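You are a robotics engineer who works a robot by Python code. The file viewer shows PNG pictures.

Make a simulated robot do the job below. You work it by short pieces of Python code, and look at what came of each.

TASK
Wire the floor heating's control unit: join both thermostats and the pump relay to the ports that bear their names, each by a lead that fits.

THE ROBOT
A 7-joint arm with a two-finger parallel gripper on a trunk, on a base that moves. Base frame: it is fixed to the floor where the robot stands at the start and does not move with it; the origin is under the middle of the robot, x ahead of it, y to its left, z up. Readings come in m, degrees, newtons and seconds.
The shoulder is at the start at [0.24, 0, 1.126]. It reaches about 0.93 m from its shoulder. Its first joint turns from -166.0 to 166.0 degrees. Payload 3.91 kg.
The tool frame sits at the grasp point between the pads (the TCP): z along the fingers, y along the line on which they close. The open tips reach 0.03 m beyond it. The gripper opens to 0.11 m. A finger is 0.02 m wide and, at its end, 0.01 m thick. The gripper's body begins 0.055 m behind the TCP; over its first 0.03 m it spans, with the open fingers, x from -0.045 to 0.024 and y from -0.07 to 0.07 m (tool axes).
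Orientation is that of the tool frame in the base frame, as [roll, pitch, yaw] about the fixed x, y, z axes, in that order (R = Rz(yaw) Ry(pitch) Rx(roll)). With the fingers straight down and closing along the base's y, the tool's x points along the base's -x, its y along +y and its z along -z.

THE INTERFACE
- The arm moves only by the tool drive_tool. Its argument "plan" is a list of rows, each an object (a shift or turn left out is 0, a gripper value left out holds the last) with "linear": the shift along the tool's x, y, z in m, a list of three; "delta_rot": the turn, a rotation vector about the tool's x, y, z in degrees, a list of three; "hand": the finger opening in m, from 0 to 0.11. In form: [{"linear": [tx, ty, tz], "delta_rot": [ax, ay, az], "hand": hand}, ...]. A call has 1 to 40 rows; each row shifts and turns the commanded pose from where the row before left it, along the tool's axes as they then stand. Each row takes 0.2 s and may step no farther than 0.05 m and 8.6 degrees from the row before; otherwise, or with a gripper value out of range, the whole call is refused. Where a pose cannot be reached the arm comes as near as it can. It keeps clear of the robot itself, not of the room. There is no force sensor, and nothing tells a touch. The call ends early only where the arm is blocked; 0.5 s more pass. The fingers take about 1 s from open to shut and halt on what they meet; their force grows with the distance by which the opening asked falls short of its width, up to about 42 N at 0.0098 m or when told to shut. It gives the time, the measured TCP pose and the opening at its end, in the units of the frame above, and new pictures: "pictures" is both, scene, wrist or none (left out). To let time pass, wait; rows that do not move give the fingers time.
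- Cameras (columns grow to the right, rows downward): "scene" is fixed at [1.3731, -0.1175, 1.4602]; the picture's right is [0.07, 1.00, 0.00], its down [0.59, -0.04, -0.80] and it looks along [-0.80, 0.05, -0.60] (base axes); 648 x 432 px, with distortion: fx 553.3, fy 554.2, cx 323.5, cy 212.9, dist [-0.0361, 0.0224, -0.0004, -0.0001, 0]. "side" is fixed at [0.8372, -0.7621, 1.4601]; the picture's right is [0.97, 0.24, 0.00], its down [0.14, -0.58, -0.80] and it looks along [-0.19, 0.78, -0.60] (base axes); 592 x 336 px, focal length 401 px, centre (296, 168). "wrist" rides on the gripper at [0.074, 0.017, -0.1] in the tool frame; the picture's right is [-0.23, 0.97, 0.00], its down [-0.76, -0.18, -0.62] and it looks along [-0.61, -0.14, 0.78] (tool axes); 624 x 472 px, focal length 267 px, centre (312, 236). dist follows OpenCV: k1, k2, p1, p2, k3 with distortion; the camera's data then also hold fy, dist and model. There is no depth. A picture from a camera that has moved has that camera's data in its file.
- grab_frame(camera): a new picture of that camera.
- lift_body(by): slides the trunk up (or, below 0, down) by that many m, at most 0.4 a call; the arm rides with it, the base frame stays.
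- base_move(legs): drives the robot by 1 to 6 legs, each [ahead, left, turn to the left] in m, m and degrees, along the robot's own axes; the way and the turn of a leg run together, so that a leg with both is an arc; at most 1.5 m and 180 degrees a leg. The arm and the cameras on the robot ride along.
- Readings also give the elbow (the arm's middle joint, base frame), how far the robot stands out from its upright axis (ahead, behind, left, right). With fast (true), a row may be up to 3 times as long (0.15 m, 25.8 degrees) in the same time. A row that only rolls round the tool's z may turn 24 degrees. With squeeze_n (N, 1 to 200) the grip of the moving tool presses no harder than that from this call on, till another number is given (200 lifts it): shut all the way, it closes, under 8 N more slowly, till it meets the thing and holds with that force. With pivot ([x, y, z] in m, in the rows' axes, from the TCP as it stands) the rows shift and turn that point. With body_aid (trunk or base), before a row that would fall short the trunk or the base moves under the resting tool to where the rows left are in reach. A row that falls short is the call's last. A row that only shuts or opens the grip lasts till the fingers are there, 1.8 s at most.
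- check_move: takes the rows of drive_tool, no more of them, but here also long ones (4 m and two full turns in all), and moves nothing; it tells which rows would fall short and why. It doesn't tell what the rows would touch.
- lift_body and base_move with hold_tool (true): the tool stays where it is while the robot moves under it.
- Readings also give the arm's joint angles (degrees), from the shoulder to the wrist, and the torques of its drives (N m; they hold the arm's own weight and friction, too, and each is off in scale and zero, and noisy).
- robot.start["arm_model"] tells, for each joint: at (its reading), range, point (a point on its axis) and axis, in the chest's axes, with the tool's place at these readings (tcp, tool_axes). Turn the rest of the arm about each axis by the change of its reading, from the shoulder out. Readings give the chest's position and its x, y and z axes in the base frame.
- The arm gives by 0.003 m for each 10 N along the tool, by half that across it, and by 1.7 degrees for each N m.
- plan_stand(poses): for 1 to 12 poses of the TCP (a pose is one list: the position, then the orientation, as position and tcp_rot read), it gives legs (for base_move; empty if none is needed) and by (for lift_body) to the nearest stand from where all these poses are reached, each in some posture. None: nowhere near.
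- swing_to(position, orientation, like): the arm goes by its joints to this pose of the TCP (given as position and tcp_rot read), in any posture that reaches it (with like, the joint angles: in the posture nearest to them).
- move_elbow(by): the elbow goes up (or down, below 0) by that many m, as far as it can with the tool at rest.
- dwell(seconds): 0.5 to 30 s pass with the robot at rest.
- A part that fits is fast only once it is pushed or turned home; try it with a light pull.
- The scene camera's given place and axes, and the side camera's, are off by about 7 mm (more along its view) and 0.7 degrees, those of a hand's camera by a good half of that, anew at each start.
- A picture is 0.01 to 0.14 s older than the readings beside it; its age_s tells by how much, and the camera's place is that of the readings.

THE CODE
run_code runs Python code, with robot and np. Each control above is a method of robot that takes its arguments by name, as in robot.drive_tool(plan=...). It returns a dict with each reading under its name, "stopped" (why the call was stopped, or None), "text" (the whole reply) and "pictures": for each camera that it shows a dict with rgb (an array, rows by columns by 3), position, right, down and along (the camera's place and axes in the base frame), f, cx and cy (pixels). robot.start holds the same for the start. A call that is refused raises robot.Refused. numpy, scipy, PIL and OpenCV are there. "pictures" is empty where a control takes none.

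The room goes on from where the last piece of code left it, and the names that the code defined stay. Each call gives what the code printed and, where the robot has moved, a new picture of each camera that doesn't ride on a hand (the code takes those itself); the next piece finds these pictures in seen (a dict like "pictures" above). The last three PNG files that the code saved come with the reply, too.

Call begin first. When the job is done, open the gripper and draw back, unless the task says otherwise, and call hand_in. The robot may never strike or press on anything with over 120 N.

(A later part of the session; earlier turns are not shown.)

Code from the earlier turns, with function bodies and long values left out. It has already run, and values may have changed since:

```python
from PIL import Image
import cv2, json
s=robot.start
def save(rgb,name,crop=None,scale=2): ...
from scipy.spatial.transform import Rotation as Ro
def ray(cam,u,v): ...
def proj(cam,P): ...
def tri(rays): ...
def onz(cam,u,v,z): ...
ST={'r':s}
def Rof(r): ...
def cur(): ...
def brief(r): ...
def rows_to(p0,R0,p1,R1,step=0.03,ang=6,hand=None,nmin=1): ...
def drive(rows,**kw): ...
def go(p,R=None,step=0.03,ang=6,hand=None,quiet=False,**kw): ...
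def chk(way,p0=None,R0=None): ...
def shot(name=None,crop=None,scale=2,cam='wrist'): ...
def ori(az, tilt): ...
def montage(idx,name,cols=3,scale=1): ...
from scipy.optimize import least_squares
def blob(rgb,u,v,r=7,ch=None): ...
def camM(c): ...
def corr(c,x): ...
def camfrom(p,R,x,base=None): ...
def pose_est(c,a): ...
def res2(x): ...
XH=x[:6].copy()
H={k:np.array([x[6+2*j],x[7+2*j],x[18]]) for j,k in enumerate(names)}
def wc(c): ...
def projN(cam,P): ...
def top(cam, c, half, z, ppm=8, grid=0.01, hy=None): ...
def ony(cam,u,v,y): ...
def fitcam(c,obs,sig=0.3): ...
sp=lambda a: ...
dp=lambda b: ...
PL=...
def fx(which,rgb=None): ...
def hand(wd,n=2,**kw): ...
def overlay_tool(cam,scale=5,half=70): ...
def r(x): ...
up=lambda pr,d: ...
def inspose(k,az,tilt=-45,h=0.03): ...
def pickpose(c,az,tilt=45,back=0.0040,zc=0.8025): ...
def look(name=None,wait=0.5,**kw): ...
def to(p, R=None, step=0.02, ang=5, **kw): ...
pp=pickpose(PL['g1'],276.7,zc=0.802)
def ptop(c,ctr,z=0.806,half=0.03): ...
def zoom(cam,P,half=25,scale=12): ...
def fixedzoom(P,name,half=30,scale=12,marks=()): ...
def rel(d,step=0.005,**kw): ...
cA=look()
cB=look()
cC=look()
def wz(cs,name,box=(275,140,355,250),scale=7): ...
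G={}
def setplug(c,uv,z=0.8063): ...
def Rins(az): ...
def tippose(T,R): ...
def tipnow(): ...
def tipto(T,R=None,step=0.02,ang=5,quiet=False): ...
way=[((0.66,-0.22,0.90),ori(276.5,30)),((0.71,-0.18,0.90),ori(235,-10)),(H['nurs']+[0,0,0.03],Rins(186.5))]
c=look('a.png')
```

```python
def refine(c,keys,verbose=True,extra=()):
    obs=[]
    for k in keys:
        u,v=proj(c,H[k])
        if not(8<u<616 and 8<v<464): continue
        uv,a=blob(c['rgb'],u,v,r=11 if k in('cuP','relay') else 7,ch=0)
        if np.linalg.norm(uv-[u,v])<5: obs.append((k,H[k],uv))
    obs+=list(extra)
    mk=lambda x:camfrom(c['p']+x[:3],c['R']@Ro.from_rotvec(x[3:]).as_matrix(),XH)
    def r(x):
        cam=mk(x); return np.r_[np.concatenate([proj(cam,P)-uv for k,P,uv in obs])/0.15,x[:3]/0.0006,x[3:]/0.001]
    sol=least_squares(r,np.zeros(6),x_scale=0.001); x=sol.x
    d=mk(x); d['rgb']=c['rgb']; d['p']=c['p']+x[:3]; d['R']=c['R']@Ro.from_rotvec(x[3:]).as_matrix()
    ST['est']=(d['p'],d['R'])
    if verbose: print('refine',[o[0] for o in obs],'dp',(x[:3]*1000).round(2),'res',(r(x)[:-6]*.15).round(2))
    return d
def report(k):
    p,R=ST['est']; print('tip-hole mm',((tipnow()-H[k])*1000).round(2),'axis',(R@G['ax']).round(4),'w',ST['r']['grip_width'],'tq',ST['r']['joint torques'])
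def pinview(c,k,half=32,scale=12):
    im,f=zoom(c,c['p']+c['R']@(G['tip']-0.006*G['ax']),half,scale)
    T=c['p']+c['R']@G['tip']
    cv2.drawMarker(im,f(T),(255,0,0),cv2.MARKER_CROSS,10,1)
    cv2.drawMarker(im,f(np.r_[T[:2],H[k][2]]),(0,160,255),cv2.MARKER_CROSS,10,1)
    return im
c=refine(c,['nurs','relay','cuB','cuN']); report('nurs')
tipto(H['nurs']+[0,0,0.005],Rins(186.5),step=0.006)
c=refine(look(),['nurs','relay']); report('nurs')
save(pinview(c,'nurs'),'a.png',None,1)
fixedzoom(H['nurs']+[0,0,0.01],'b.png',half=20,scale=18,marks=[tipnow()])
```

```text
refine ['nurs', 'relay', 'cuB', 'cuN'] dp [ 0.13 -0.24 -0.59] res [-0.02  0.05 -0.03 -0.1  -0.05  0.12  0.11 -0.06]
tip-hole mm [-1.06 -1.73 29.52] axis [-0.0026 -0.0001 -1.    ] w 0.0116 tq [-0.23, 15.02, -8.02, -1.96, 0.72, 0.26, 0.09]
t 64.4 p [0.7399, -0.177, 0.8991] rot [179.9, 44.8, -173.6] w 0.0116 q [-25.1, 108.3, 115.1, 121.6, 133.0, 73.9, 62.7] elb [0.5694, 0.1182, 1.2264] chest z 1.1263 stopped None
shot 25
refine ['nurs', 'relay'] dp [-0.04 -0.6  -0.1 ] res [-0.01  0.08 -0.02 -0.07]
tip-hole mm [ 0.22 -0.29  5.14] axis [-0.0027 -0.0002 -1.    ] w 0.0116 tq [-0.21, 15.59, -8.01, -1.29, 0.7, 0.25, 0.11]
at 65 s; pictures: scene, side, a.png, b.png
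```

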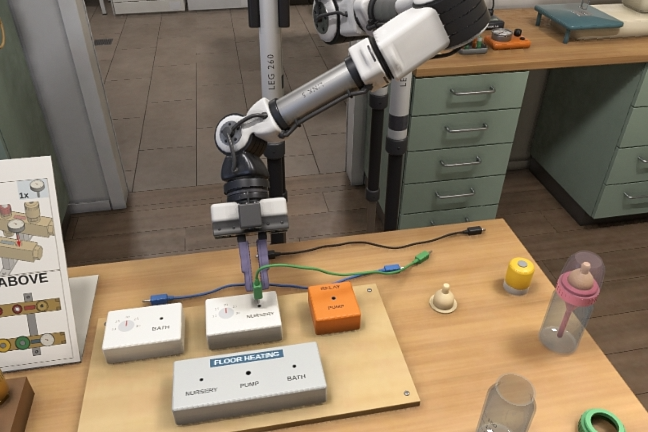

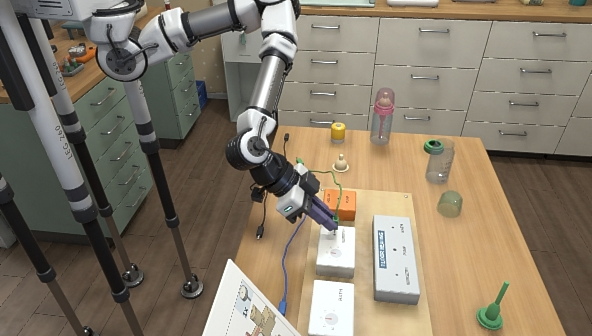

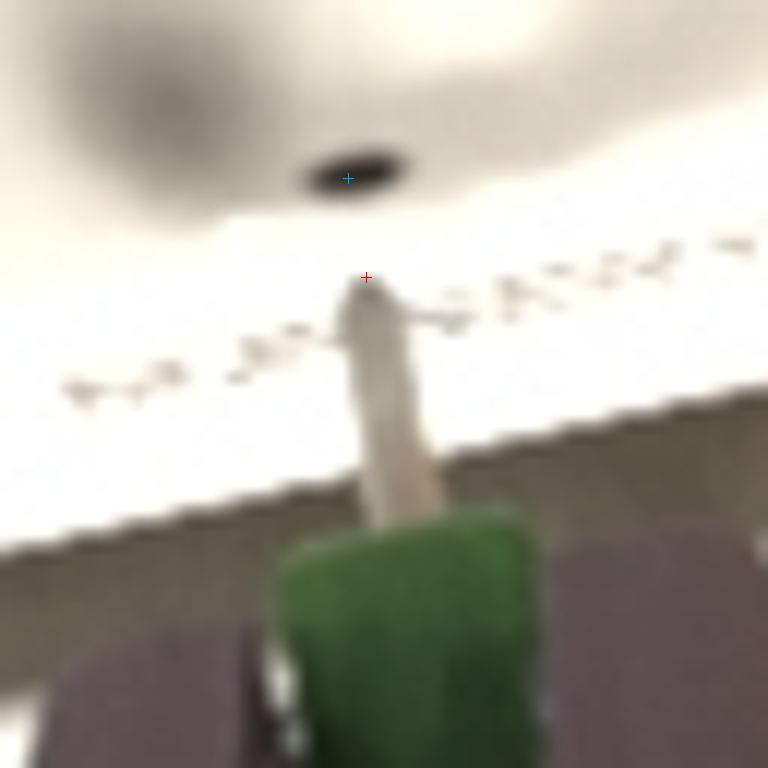

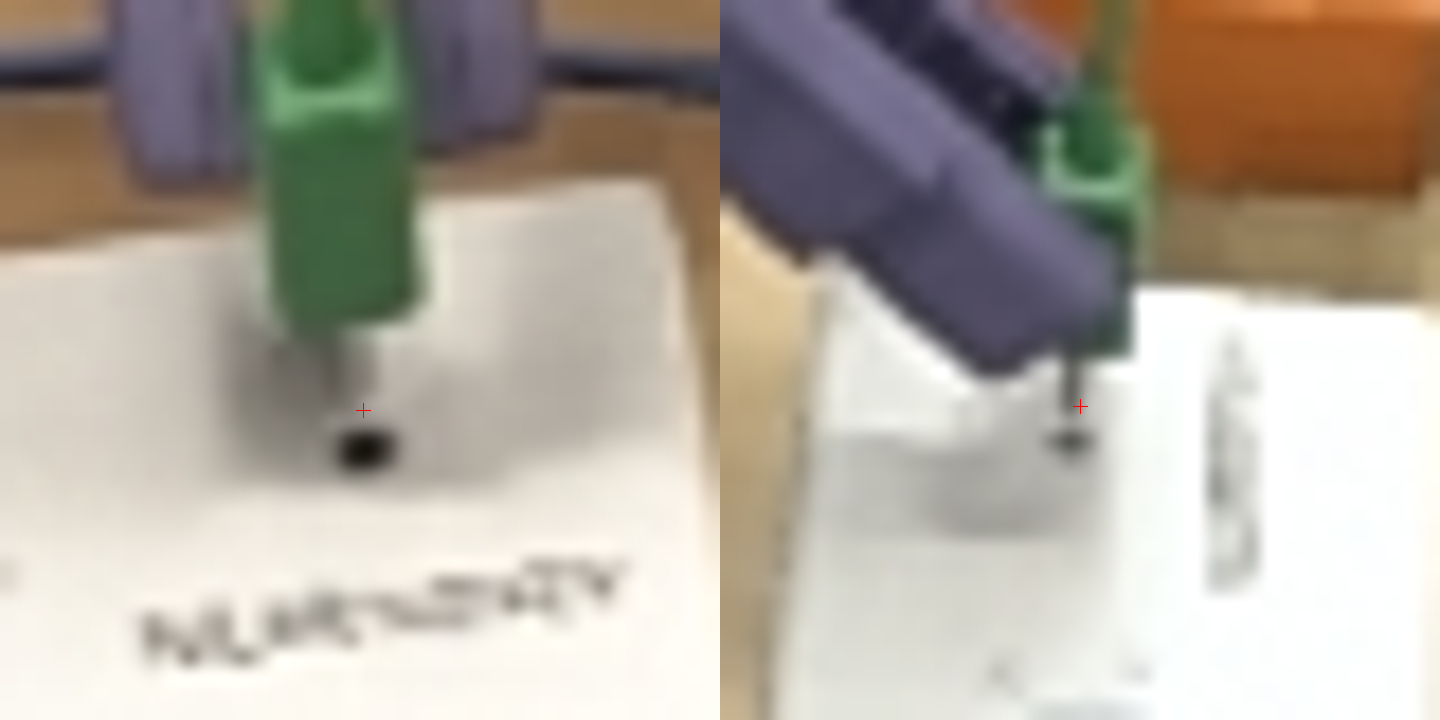

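```python
tipto(H['nurs']+[0,0,0.0015],None,step=0.002,quiet=True)
c=refine(look(),['nurs','relay']); report('nurs'); ims=[pinview(c,'nurs',scale=8)]
tipto(H['nurs']+[0,0,-0.001],None,step=0.001,quiet=True)
c=refine(look(),['relay']); report('nurs'); ims.append(pinview(c,'nurs',scale=8))
rel([0,0,-0.002],0.001)
c=refine(look(),['relay']); report('nurs'); ims.append(pinview(c,'nurs',scale=8))
save(np.hstack(ims),'a.png',None,1)
```

```text
shot 26
refine ['nurs', 'relay'] dp [-0.69 -0.74 -0.24] res [-0.15 -0.42  0.11  0.39]
tip-hole mm [-0.93  0.74  1.  ] axis [-0.0034  0.0034 -1.    ] w 0.0116 tq [-0.21, 15.71, -7.94, -1.49, 0.71, 0.29, 0.09]
shot 27
refine ['relay'] dp [ 0.31 -0.3   0.13] res [-0.01  0.01]
tip-hole mm [ 0.45 -0.2  -0.69] axis [-0.0026  0.0007 -1.    ] w 0.0116 tq [-0.31, 15.6, -8.05, -1.12, 0.67, 0.23, 0.11]
shot 28
refine ['relay'] dp [-0.03 -0.2  -0.44] res [-0.01 -0.01]
tip-hole mm [ 0.8   0.43 -2.73] axis [-0.0035  0.0014 -1.    ] w 0.0116 tq [0.52, 15.42, -8.46, -1.1, 0.74, 0.04, 0.09]
at 69 s; pictures: scene, side, a.png
```

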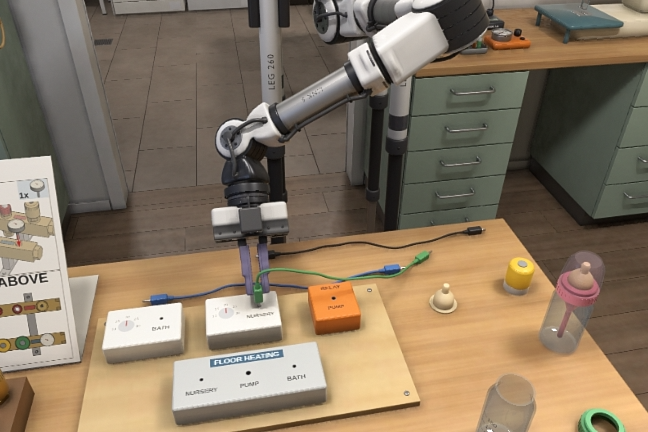

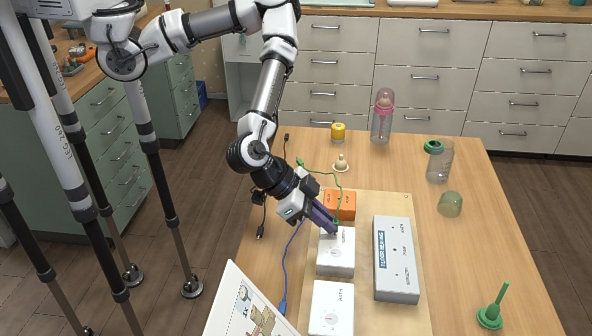

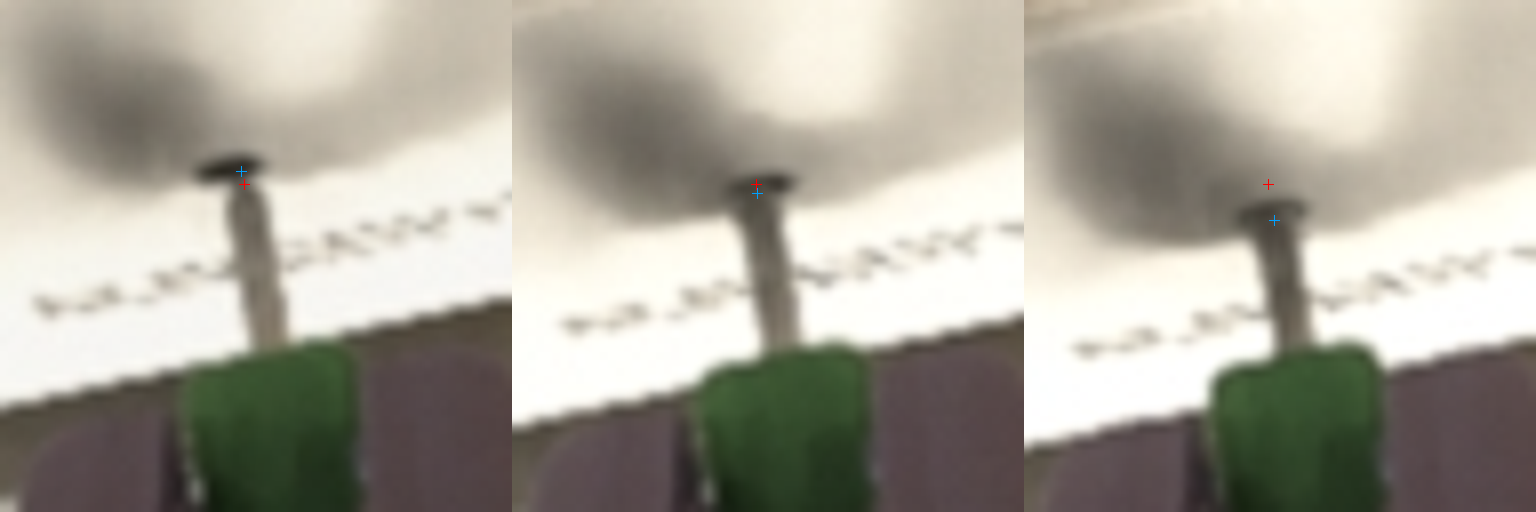

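```python
AM=s['arm_model']
def fk(q):
    Rr=np.eye(3);t=np.zeros(3);P=[];A=[]
    for j in range(7):
        a=Rr@np.array(AM['axis'][j]);p=Rr@np.array(AM['point'][j])+t;P.append(p);A.append(a)
        Q=Ro.from_rotvec(a/np.linalg.norm(a)*np.radians(q[j]-AM['at'][j])).as_matrix()
        Rr=Q@Rr;t=Q@(t-p)+p
    return Rr@np.array(AM['tcp'])+t,Rr@np.array(AM['tool_axes']).T,np.array(P),np.array(A)
def force(tq0):
    r=ST['r'];p,R,P,A=fk(r['joint angles']);T=p+R@(G['tip']-0.01*G['ax'])
    J=np.cross(A,T-P); return -np.linalg.lstsq(J,np.array(r['joint torques'])-tq0,rcond=None)[0]
TQ0=np.array([-0.24,15.63,-8.0,-1.3,0.7,0.26,0.1])
print(force(TQ0)); ims=[]
for dz in (0.003,0.003,0.002,0.002):
    rel([0,0,-dz],0.001)
    c=refine(look(),['relay'],False); report('nurs'); F=force(TQ0); print('F',F.round(1)); ims.append(pinview(c,'nurs',scale=6))
    if np.linalg.norm(F)>20: break
save(np.hstack(ims),'a.png',None,1)
```

```text
[0.0826 1.3047 0.1012]
shot 29
tip-hole mm [ 0.82  0.66 -5.3 ] axis [ 0.0069 -0.     -1.    ] w 0.0116 tq [-0.1, 13.43, -6.56, -0.32, 0.03, -0.09, 0.11]
F [1.  0.2 4.4]
shot 30
tip-hole mm [ 0.17  0.03 -7.72] axis [ 0.007  -0.0005 -1.    ] w 0.0116 tq [-0.11, 13.75, -6.22, -0.51, 0.05, -0.07, 0.09]
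F [ 0.6 -0.1  4.4]
shot 31
tip-hole mm [ 0.36  0.07 -8.61] axis [ 0.0105  0.0011 -0.9999] w 0.0116 tq [-0.06, 13.07, -5.69, -0.14, -0.2, -0.23, 0.1]
F [ 1.1 -0.1  5.8]
shot 32
tip-hole mm [ 0.44  0.2  -9.22] axis [ 0.0126  0.0008 -0.9999] w 0.0116 tq [0.09, 12.06, -5.3, -0.13, -0.39, -0.44, 0.1]
F [0.4 0.6 8.2]
at 74 s; pictures: scene, side, a.png
```

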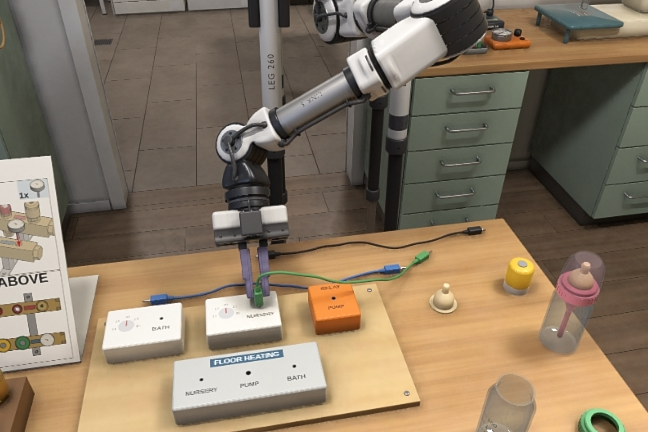

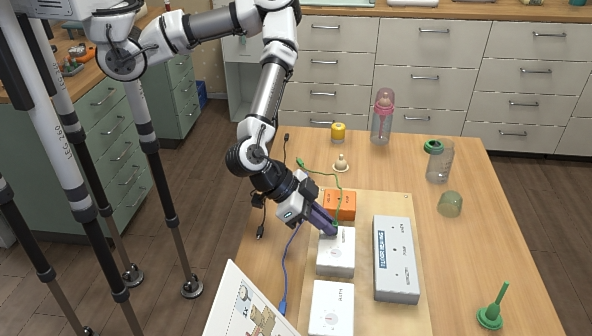

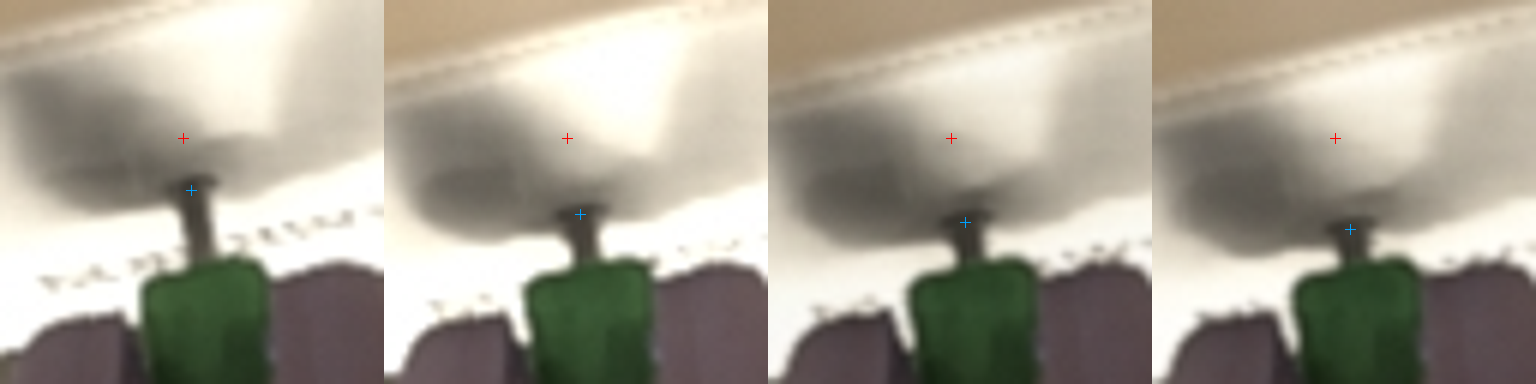

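```python
ims=[]
for dz in (0.002,0.002,0.002,0.002):
    rel([0,0,-dz],0.001)
    c=refine(look(),['relay'],False); report('nurs'); F=force(TQ0); print('F',F.round(1)); ims.append(pinview(c,'nurs',scale=6))
    if np.linalg.norm(F)>20: break
save(np.hstack(ims),'a.png',None,1)
fixedzoom(H['nurs']+[0,0,0.01],'b.png',half=20,scale=18)
```

```text
shot 33
tip-hole mm [  0.54   0.13 -10.25] axis [ 0.0149  0.0011 -0.9999] w 0.0116 tq [0.03, 10.77, -4.11, 0.24, -0.7, -0.72, 0.06]
F [ 0.3  0.5 11.4]
shot 34
tip-hole mm [  0.59   0.18 -13.16] axis [ 0.012   0.0006 -0.9999] w 0.0116 tq [-0.16, 11.89, -5.02, -0.27, -0.43, -0.51, 0.05]
F [-0.1  0.3  8.9]
shot 35
tip-hole mm [  0.64   0.22 -14.44] axis [ 0.0134  0.0012 -0.9999] w 0.0116 tq [0.1, 11.66, -4.77, 0.01, -0.51, -0.55, 0.05]
F [0.4 0.4 9.3]
shot 36
tip-hole mm [  1.37   0.75 -14.64] axis [ 0.0174  0.0017 -0.9998] w 0.0116 tq [0.58, 9.55, -3.13, 0.67, -1.0, -1.16, 0.07]
F [ 0.2  1.3 14.5]
at 80 s; pictures: scene, side, a.png, b.png
```

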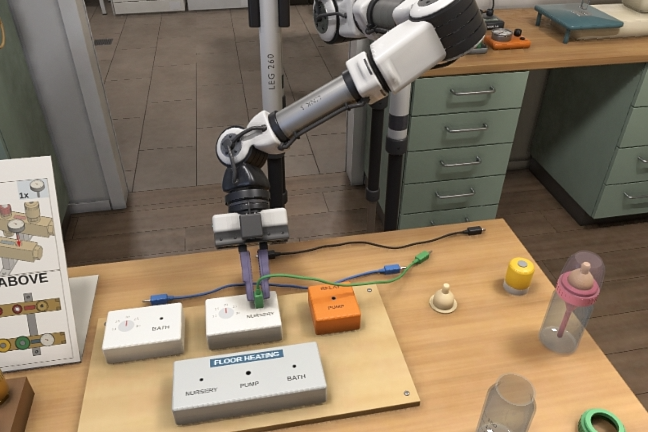

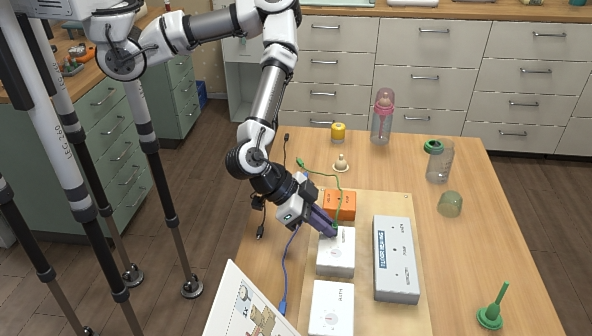

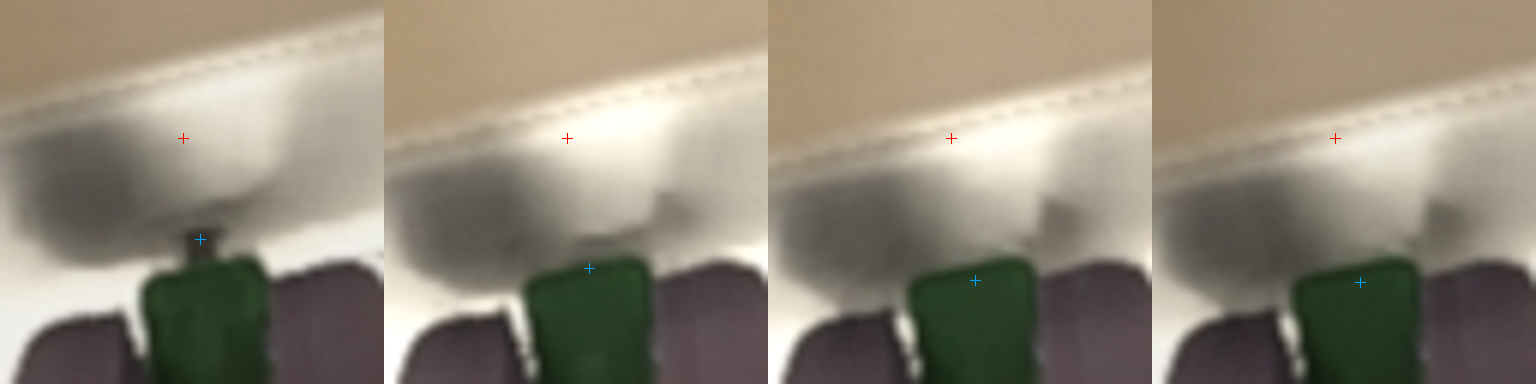

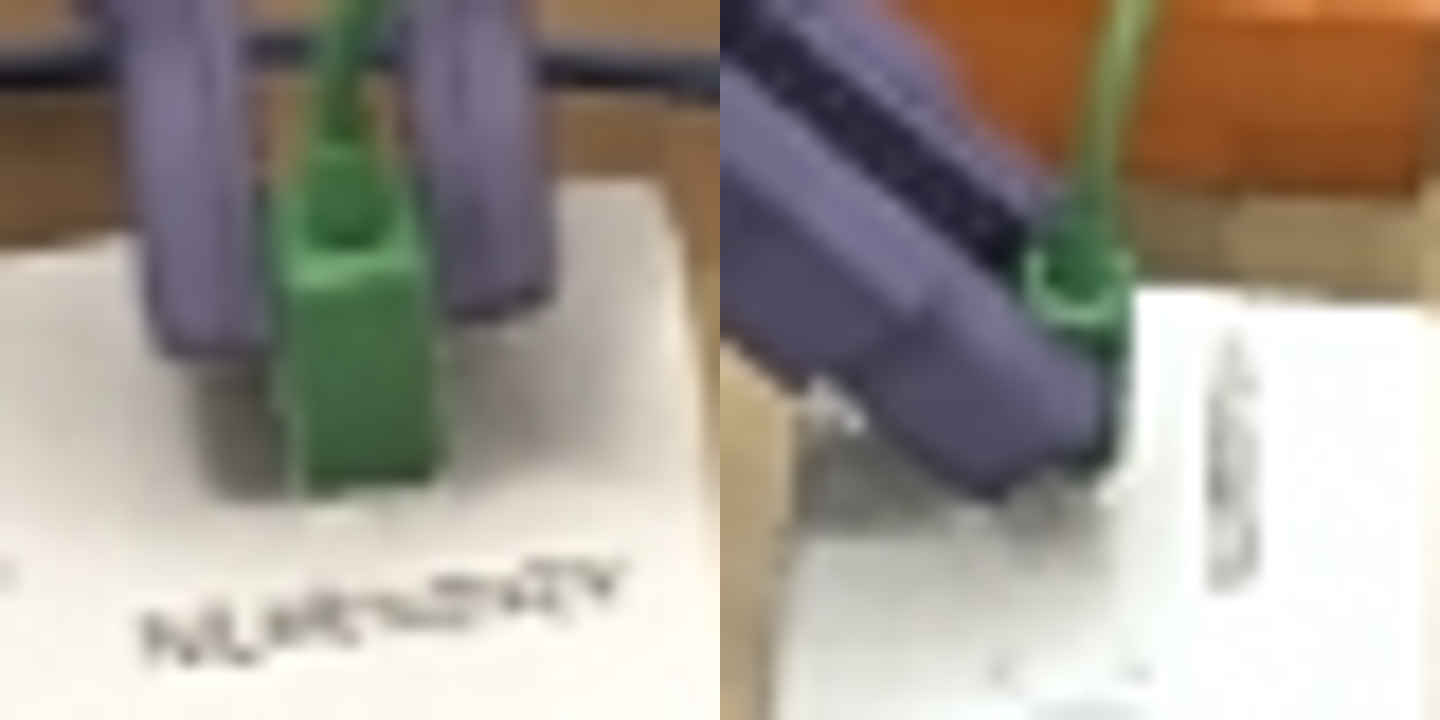

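```python
ims=[]
for dz in (-0.002,0.004,0.003,0.0015):
    rel([0,0,dz],0.001)
    c=refine(look(),['relay'],False); report('nurs'); F=force(TQ0); print('F',F.round(1)); ims.append(pinview(c,'nurs',scale=6))
    if F[2]<-2.5: break
save(np.hstack(ims),'a.png',None,1)
```

```text
shot 37
tip-hole mm [  1.36   0.75 -14.7 ] axis [ 0.0189  0.0026 -0.9998] w 0.0116 tq [0.29, 8.52, -2.14, 0.2, -1.18, -1.48, 0.06]
F [-1.9  1.6 18.2]
shot 38
tip-hole mm [  1.07   0.57 -14.54] axis [ 0.0107  0.0027 -0.9999] w 0.0116 tq [0.89, 11.45, -5.32, -0.78, -0.08, -0.91, 0.07]
F [-2.5  2.8 10.9]
shot 39
tip-hole mm [  1.     0.47 -14.59] axis [ 0.0061  0.0009 -1.    ] w 0.0116 tq [-0.22, 13.87, -6.45, -0.81, 0.22, -0.1, 0.12]
F [-0.1  0.1  4.4]
shot 40
tip-hole mm [  1.14   0.72 -14.7 ] axis [ 0.0048  0.0004 -1.    ] w 0.0116 tq [-0.12, 14.37, -7.12, -0.47, 0.29, 0.05, 0.12]
F [ 1.3 -0.1  2.2]
at 85 s; pictures: scene, side, a.png
```

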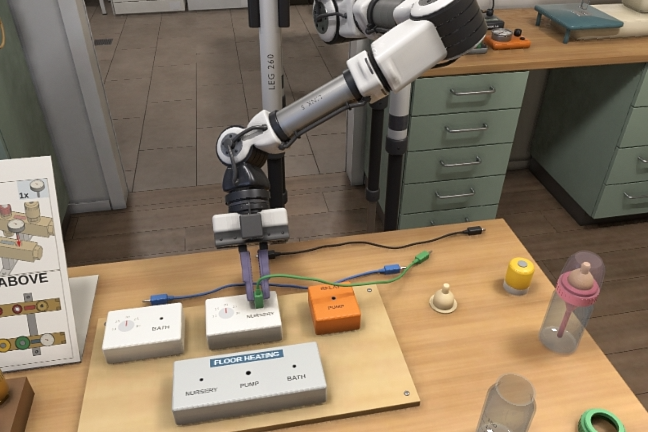

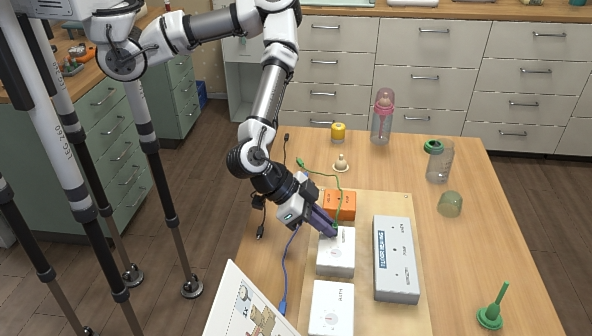

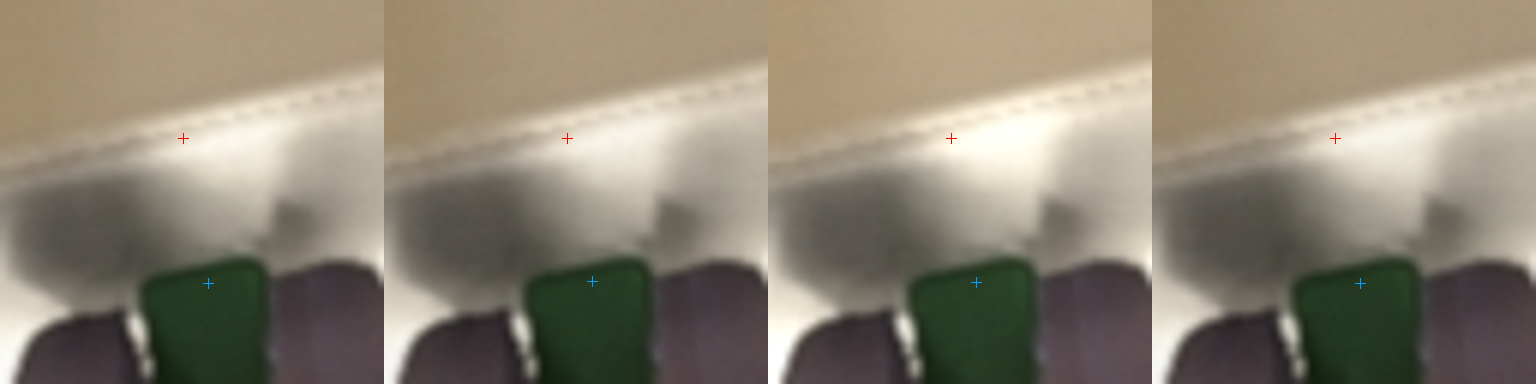

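```python
rel([0,0,0.0025],0.001)
c=refine(look(),['relay'],False); report('nurs'); print('F',force(TQ0).round(1))
rel([0,0,-0.0025],0.001)
c=refine(look(),['relay'],False); report('nurs'); print('F',force(TQ0).round(1))
hand(0.028)
c=look(); im1=pinview(c,'nurs',half=45,scale=7)
p,R=ST['est']; rel(-R[:,2]*0.04,0.008)
c=look('a.png')
rel([-0.02,0,0.06],0.02)
save(im1,'b.png',None,1)
save(top(fx('scene'),(0.76,-0.1),0.28,0.806,ppm=1.7,grid=0.05,hy=0.45),'c.png',None,1)
```

```text
shot 41
tip-hole mm [  1.04   0.66 -14.67] axis [-0.0004  0.0002 -1.    ] w 0.0116 tq [-0.24, 16.74, -9.08, -1.55, 0.99, 0.5, 0.1]
F [ 0.3 -0.  -3. ]
shot 42
tip-hole mm [  0.96   0.54 -14.56] axis [ 0.0047  0.0001 -1.    ] w 0.0116 tq [-0.04, 14.59, -7.13, -0.65, 0.48, 0.11, 0.03]
F [0.8 0.  2.1]
width 0.0277
shot 43
shot 44
at 93 s; pictures: scene, side, a.png, b.png, c.png
```

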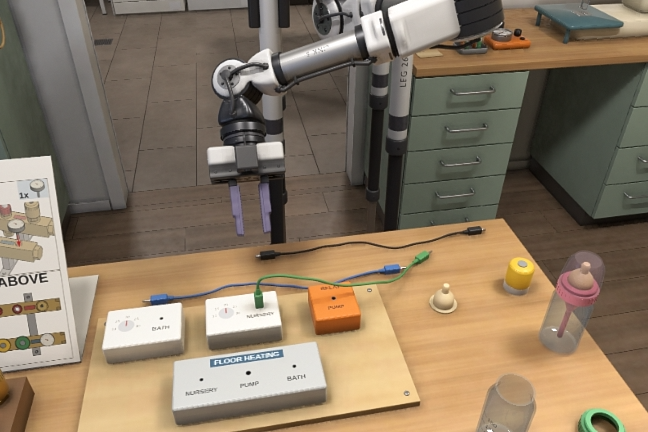

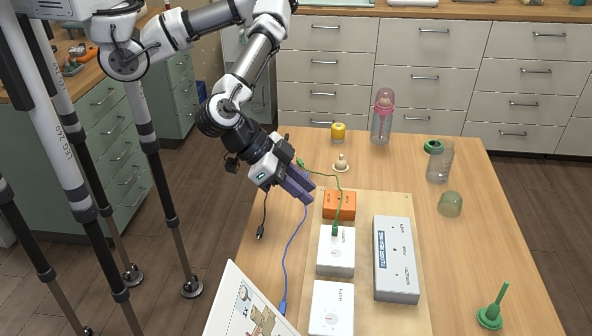

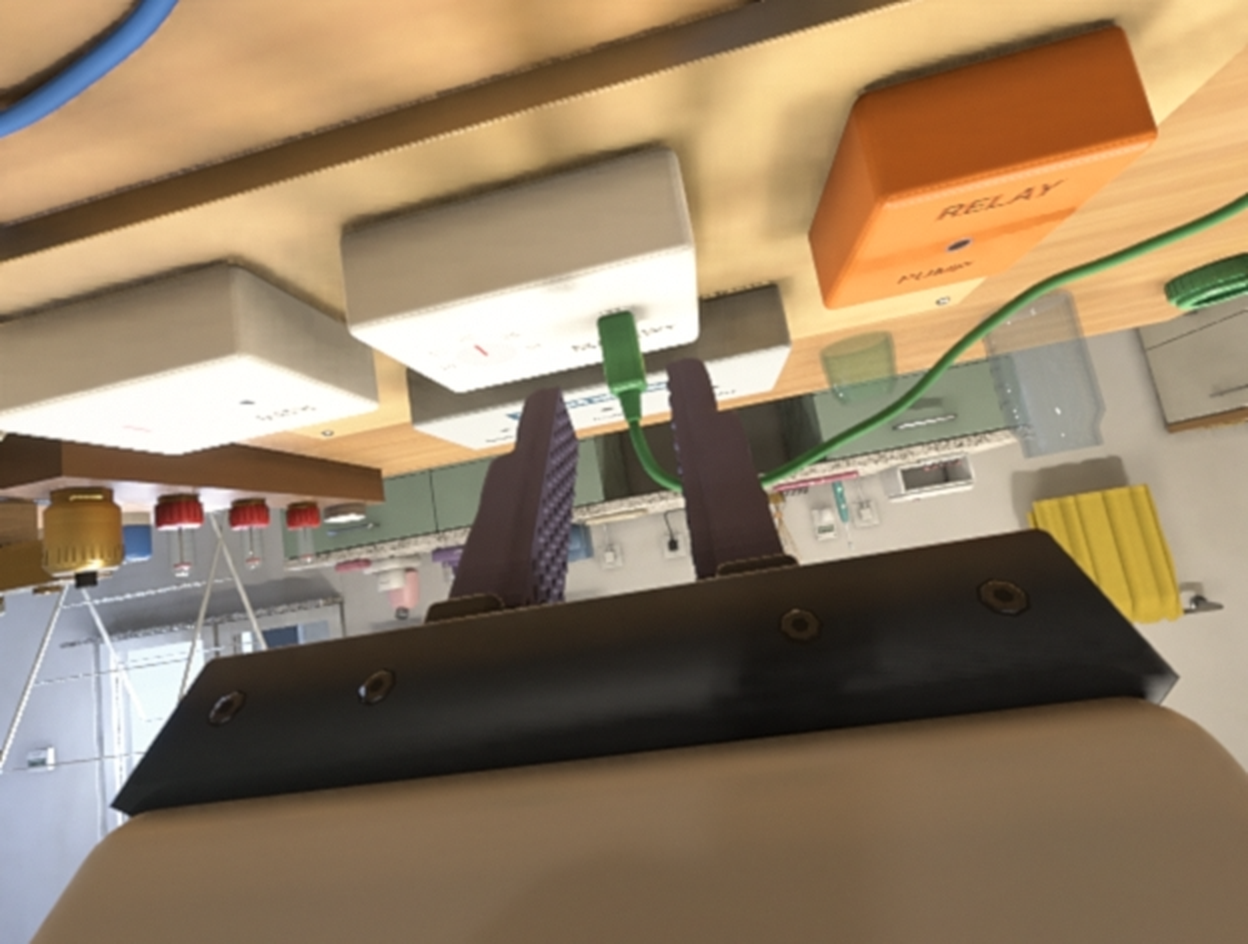

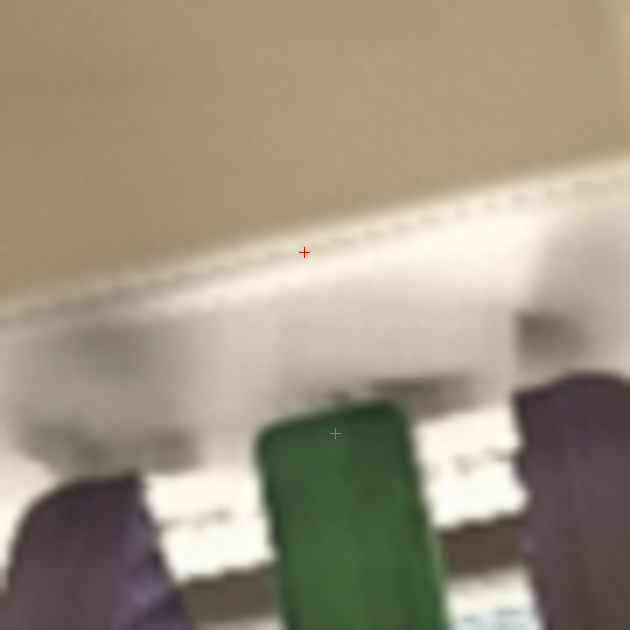

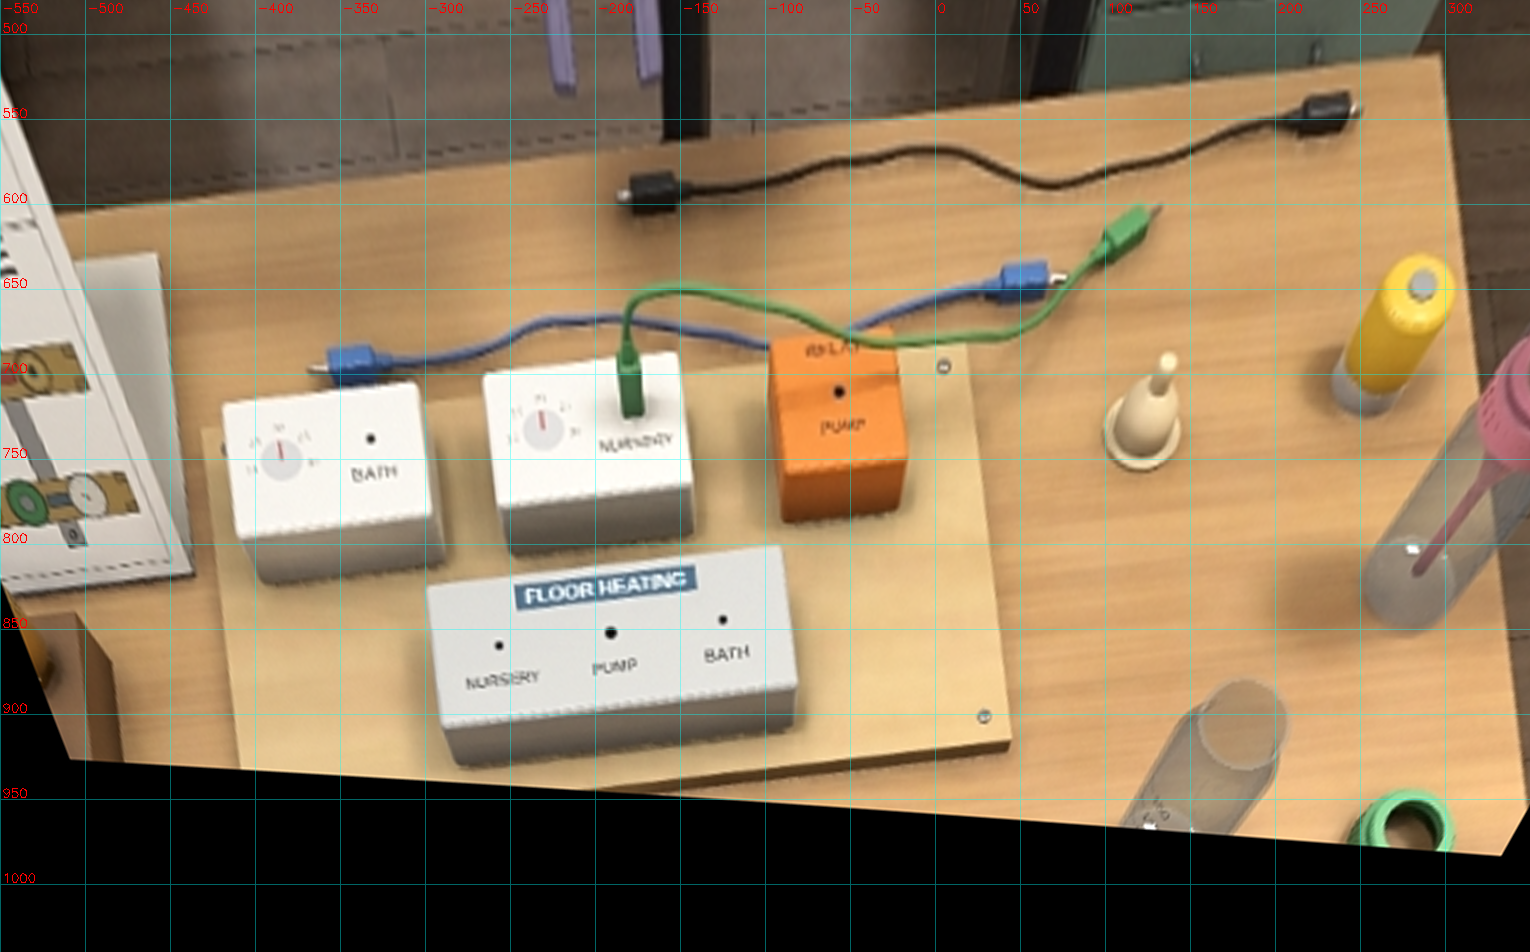

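```python
go((0.66,-0.05,1.0),ori(180,0)); go((0.64,0.10,0.91),ori(180,10))
c=look('a.png'); cG=c
save(top(c,(0.618,0.105),0.04,0.806,ppm=11),'b.png',None,1)
pp=pickpose((0.614,0.111),133)
print('short way'); chk([((0.64,0.1,1.0),ori(170,0)),up(pp,0.1),pp])
print('long way'); chk([((0.7,0,1.0),ori(270,0)),((0.7,0,1.0),ori(0,0)),((0.66,0.05,1.0),ori(90,20)),up(pp,0.1),pp])
fixedzoom((0.614,0.111,0.806),'c.png')
```

```text
t 94.6 p [0.6604, -0.0516, 0.9988] rot [-179.5, 0.0, 179.8] w 0.0277 q [-53.8, 104.4, 86.2, 118.3, 75.3, 86.1, 115.6] elb [0.4744, 0.2613, 1.2188] chest z 1.1261 stopped None
  err mm [ 0.4 -1.6 -1.2] deg 0.54
t 96.4 p [0.6403, 0.1009, 0.9107] rot [179.7, -10.0, -179.7] w 0.0277 q [-69.9, 97.5, 96.7, 115.0, 79.1, 88.1, 136.1] elb [0.3954, 0.3208, 1.1684] chest z 1.1261 stopped None
  err mm [0.3 0.9 0.7] deg 0.39
shot 45
short way
every row is in reach
long way
would fall short: row 14, 15 (row 14: joint 2, 7 at its end (1 is at the shoulder); short by 0.02 m and 11.0 degrees; another posture of the arm reaches the last pose; with body_aid the robot looks for a place from which the rows are in reach)
at 97 s; pictures: scene, side, a.png, b.png, c.png
```

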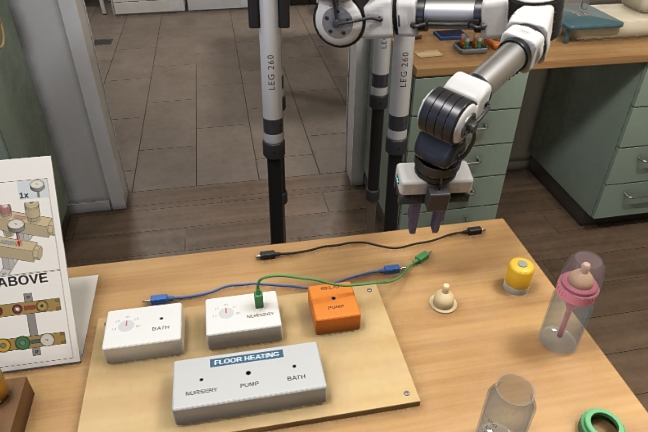

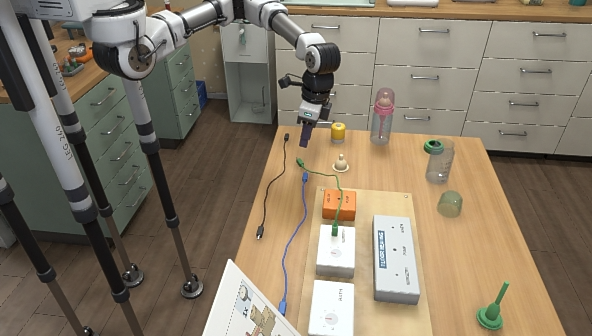

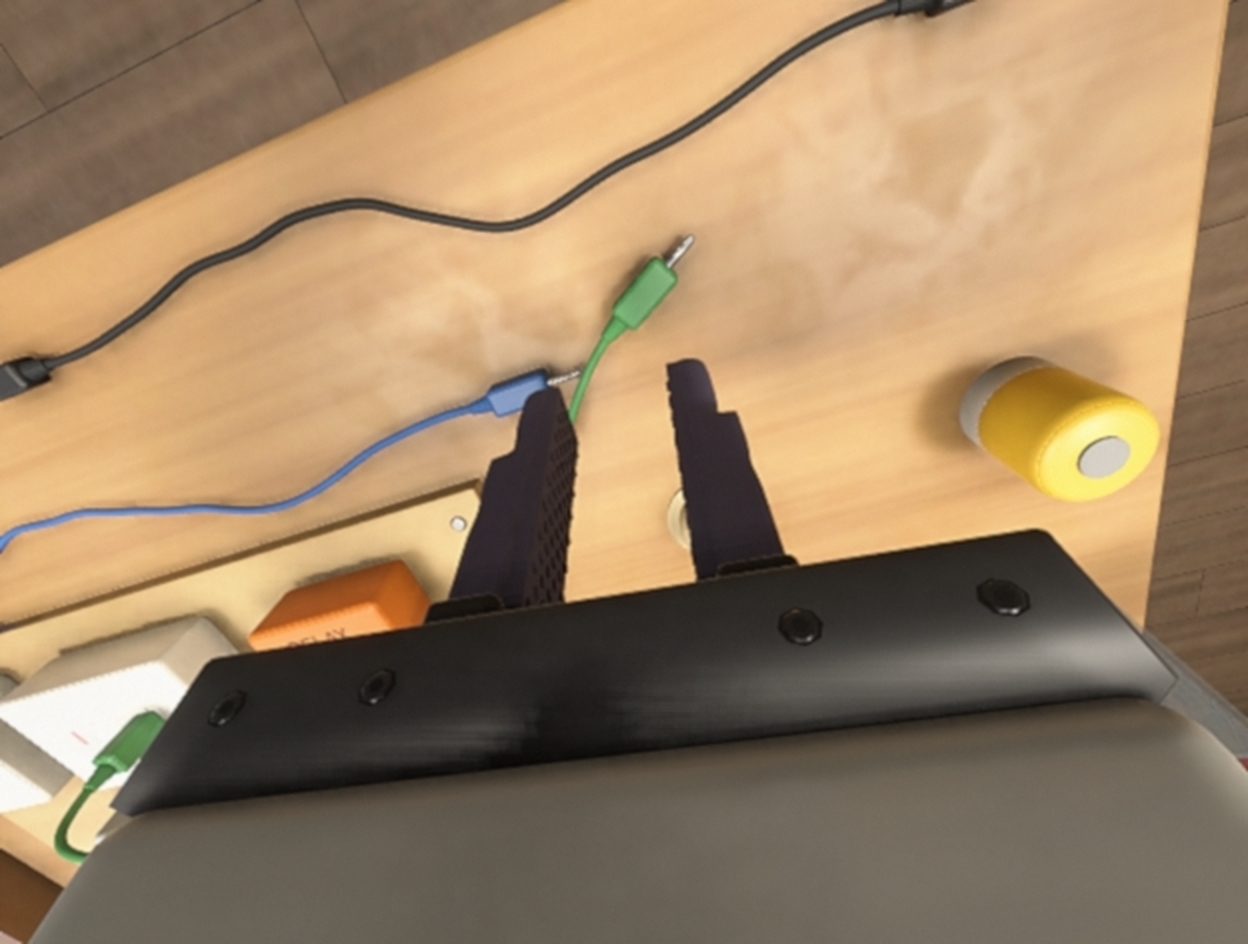

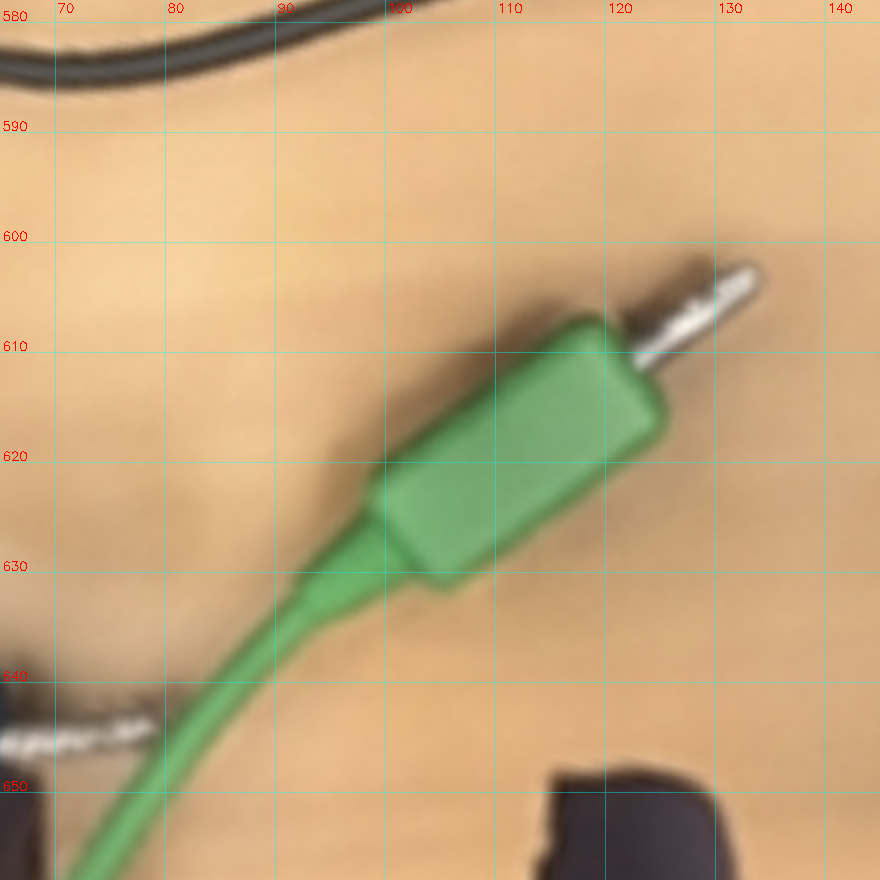

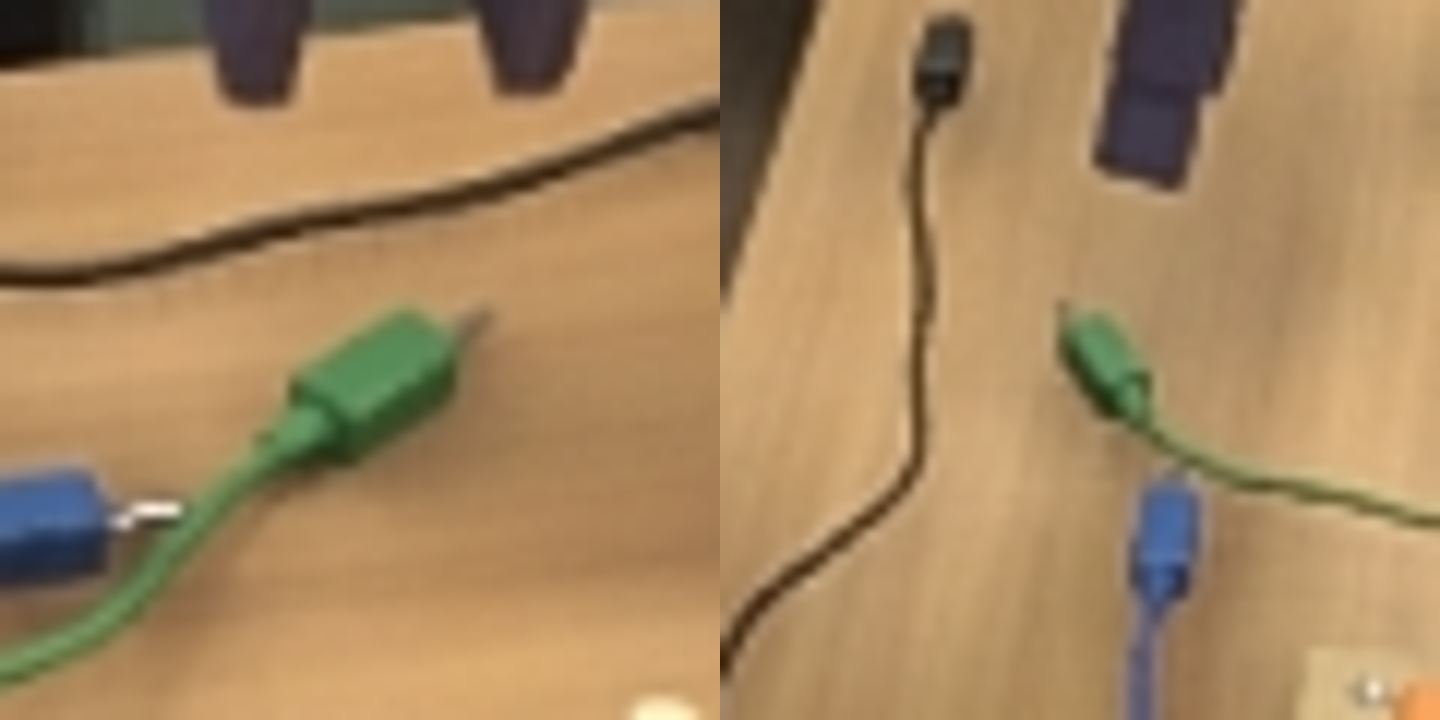

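```python
RG=np.array(AM['range'])
def ik(p,R,q0,q3=None,chest=None):
    ch=np.array(chest if chest is not None else ST['r']['chest position'])
    def r(q):
        pp_,Rr,_,_=fk(q); e=[(pp_+ch-p)*100,Ro.from_matrix(R.T@Rr).as_rotvec()*30]
        e.append([(q[2]-q3)*0.1] if q3 is not None else (q-q0)*0.001)
        return np.concatenate(e)
    sol=least_squares(r,np.array(q0,float)); return sol.x,np.linalg.norm(sol.fun[:6])
PL['g2']=(0.6181,0.1126)
pp=pickpose(PL['g2'],126)
for nm,(p,R),q0 in [('pick',pp,[-60,90,100,100,60,110,170]),('pick up',up(pp,0.08),[-60,90,100,100,60,110,170]),('cuN96',tippose(H['cuN'],ori(96.5,-45)),[-10,100,100,60,90,50,-140]),('cuP96',tippose(H['cuP'],ori(96.5,-45)),[-10,100,100,60,90,50,-140]),('cuN120',tippose(H['cuN'],ori(120,-45)),[-10,100,100,60,90,50,140]),('cuN200',tippose(H['cuN'],ori(200,-45)),[-10,100,100,90,110,60,70])]:
    for q3 in (60,80,100,120,140):
        q,e=ik(p,R,q0,q3); print(nm,q.round(0),round(e,2))
```

```text
pick [-43.  33.  60. 104. 191. 154. 239.] 0.0
pick [-52.  49.  80. 104. 146. 150. 203.] 0.0
pick [-52.  74. 100. 104. 108. 130. 180.] 0.0
pick [-43.  98. 120. 104.  86. 104. 176.] 0.0
pick [-30. 114. 140. 104.  70.  84. 181.] 0.0
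pick up [-43.  43.  60. 108. 176. 163. 232.] 0.0
pick up [-51.  62.  80. 108. 119. 152. 187.] 0.0
pick up [-51.  89. 100. 108.  91. 126. 176.] 0.0
pick up [-43. 113. 120. 108.  74. 101. 180.] 0.0
pick up [-29. 127. 140. 108.  61.  84. 187.] 0.0
cuN96 [ -21.   63.   60.   66.   93.   74. -128.] 0.0
cuN96 [ -25.   74.   80.   66.   74.   62. -127.] 0.0
cuN96 [ -25.   87.  100.   66.   50.   51. -120.] 0.0
cuN96 [ -21.   99.  120.   66.   20.   43. -105.] 0.0
cuN96 [-13. 108. 140.  66. -10.  42. -88.] 0.0
cuP96 [ -28.   62.   60.   70.   92.   77. -126.] 0.0
cuP96 [ -33.   74.   80.   70.   73.   65. -124.] 0.0
cuP96 [ -33.   87.  100.   70.   49.   53. -116.] 0.0
cuP96 [ -28.  100.  120.   70.   19.   45. -101.] 0.0
cuP96 [-20. 110. 140.  70. -11.  44. -84.] 0.0
cuN120 [-26.  55.  60.  84. 116.  68. 199.] 0.0
cuN120 [-32.  70.  80.  84. 102.  53. 194.] 0.0
cuN120 [-32.  87. 100.  84.  82.  35. 193.] 0.0
cuN120 [-26. 104. 120.  84.  49.  20. 208.] 0.0
cuN120 [-16. 115. 140.  84. -15.  15. 257.] 0.0
cuN200 [ -4.  56.  60.  83. 175.  99. 109.] 0.0
cuN200 [ -9.  70.  80.  83. 156.  95.  95.] 0.0
cuN200 [ -9.  87. 100.  83. 136.  85.  80.] 0.0
cuN200 [ -4. 103. 120.  83. 119.  72.  70.] 0.0
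cuN200 [  6. 115. 140.  83. 105.  58.  64.] 0.0
at 97 s; pictures: none, as the robot has not moved
```

```python
pp=pickpose(PL['g2'],110)
way=[((0.66,0.02,1.0),ori(200,0)),((0.68,0,1.0),ori(270,0)),((0.68,0,1.0),ori(0,0)),((0.65,0.05,0.98),ori(85,20)),up(pp,0.08),up(pp,0.03)]
later=[pp,up(pp,0.08)]+[tippose(*w_) for w_ in [((0.70,0.08,0.93),ori(100,20)),((0.88,-0.02,0.94),ori(90,-15)),((0.95,-0.18,0.94),ori(90,-35)),((0.87,-0.37,0.92),ori(90,-45)),(H['cuN']+[0,0,0.03],ori(96.5,-45)),(H['cuN']-[0,0,0.02],ori(96.5,-45))]]
chk(way+later[:2]); 
rows=[];p0,R0=cur()
for p,R in way+later:
    p=np.array(p,float); rows+=rows_to(p0,R0,p,R,0.3,45); p0,R0=p,R
print(len(rows),robot.check_move(plan=rows)['text'])
```

```text
would fall short: row 16 (row 16: joint 2, 3, 7 at its end (1 is at the shoulder); short by 0.021 m and 0.0 degrees; another posture of the arm reaches the last pose; with body_aid the robot looks for a place from which the rows are in reach)
18 would fall short: row 11 (row 11: joint 2, 3, 7 at its end (1 is at the shoulder); short by 0.021 m and 0.0 degrees; another posture of the arm reaches the last pose; with body_aid the robot looks for a place from which the rows are in reach)
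at 97 s; pictures: scene, side
```

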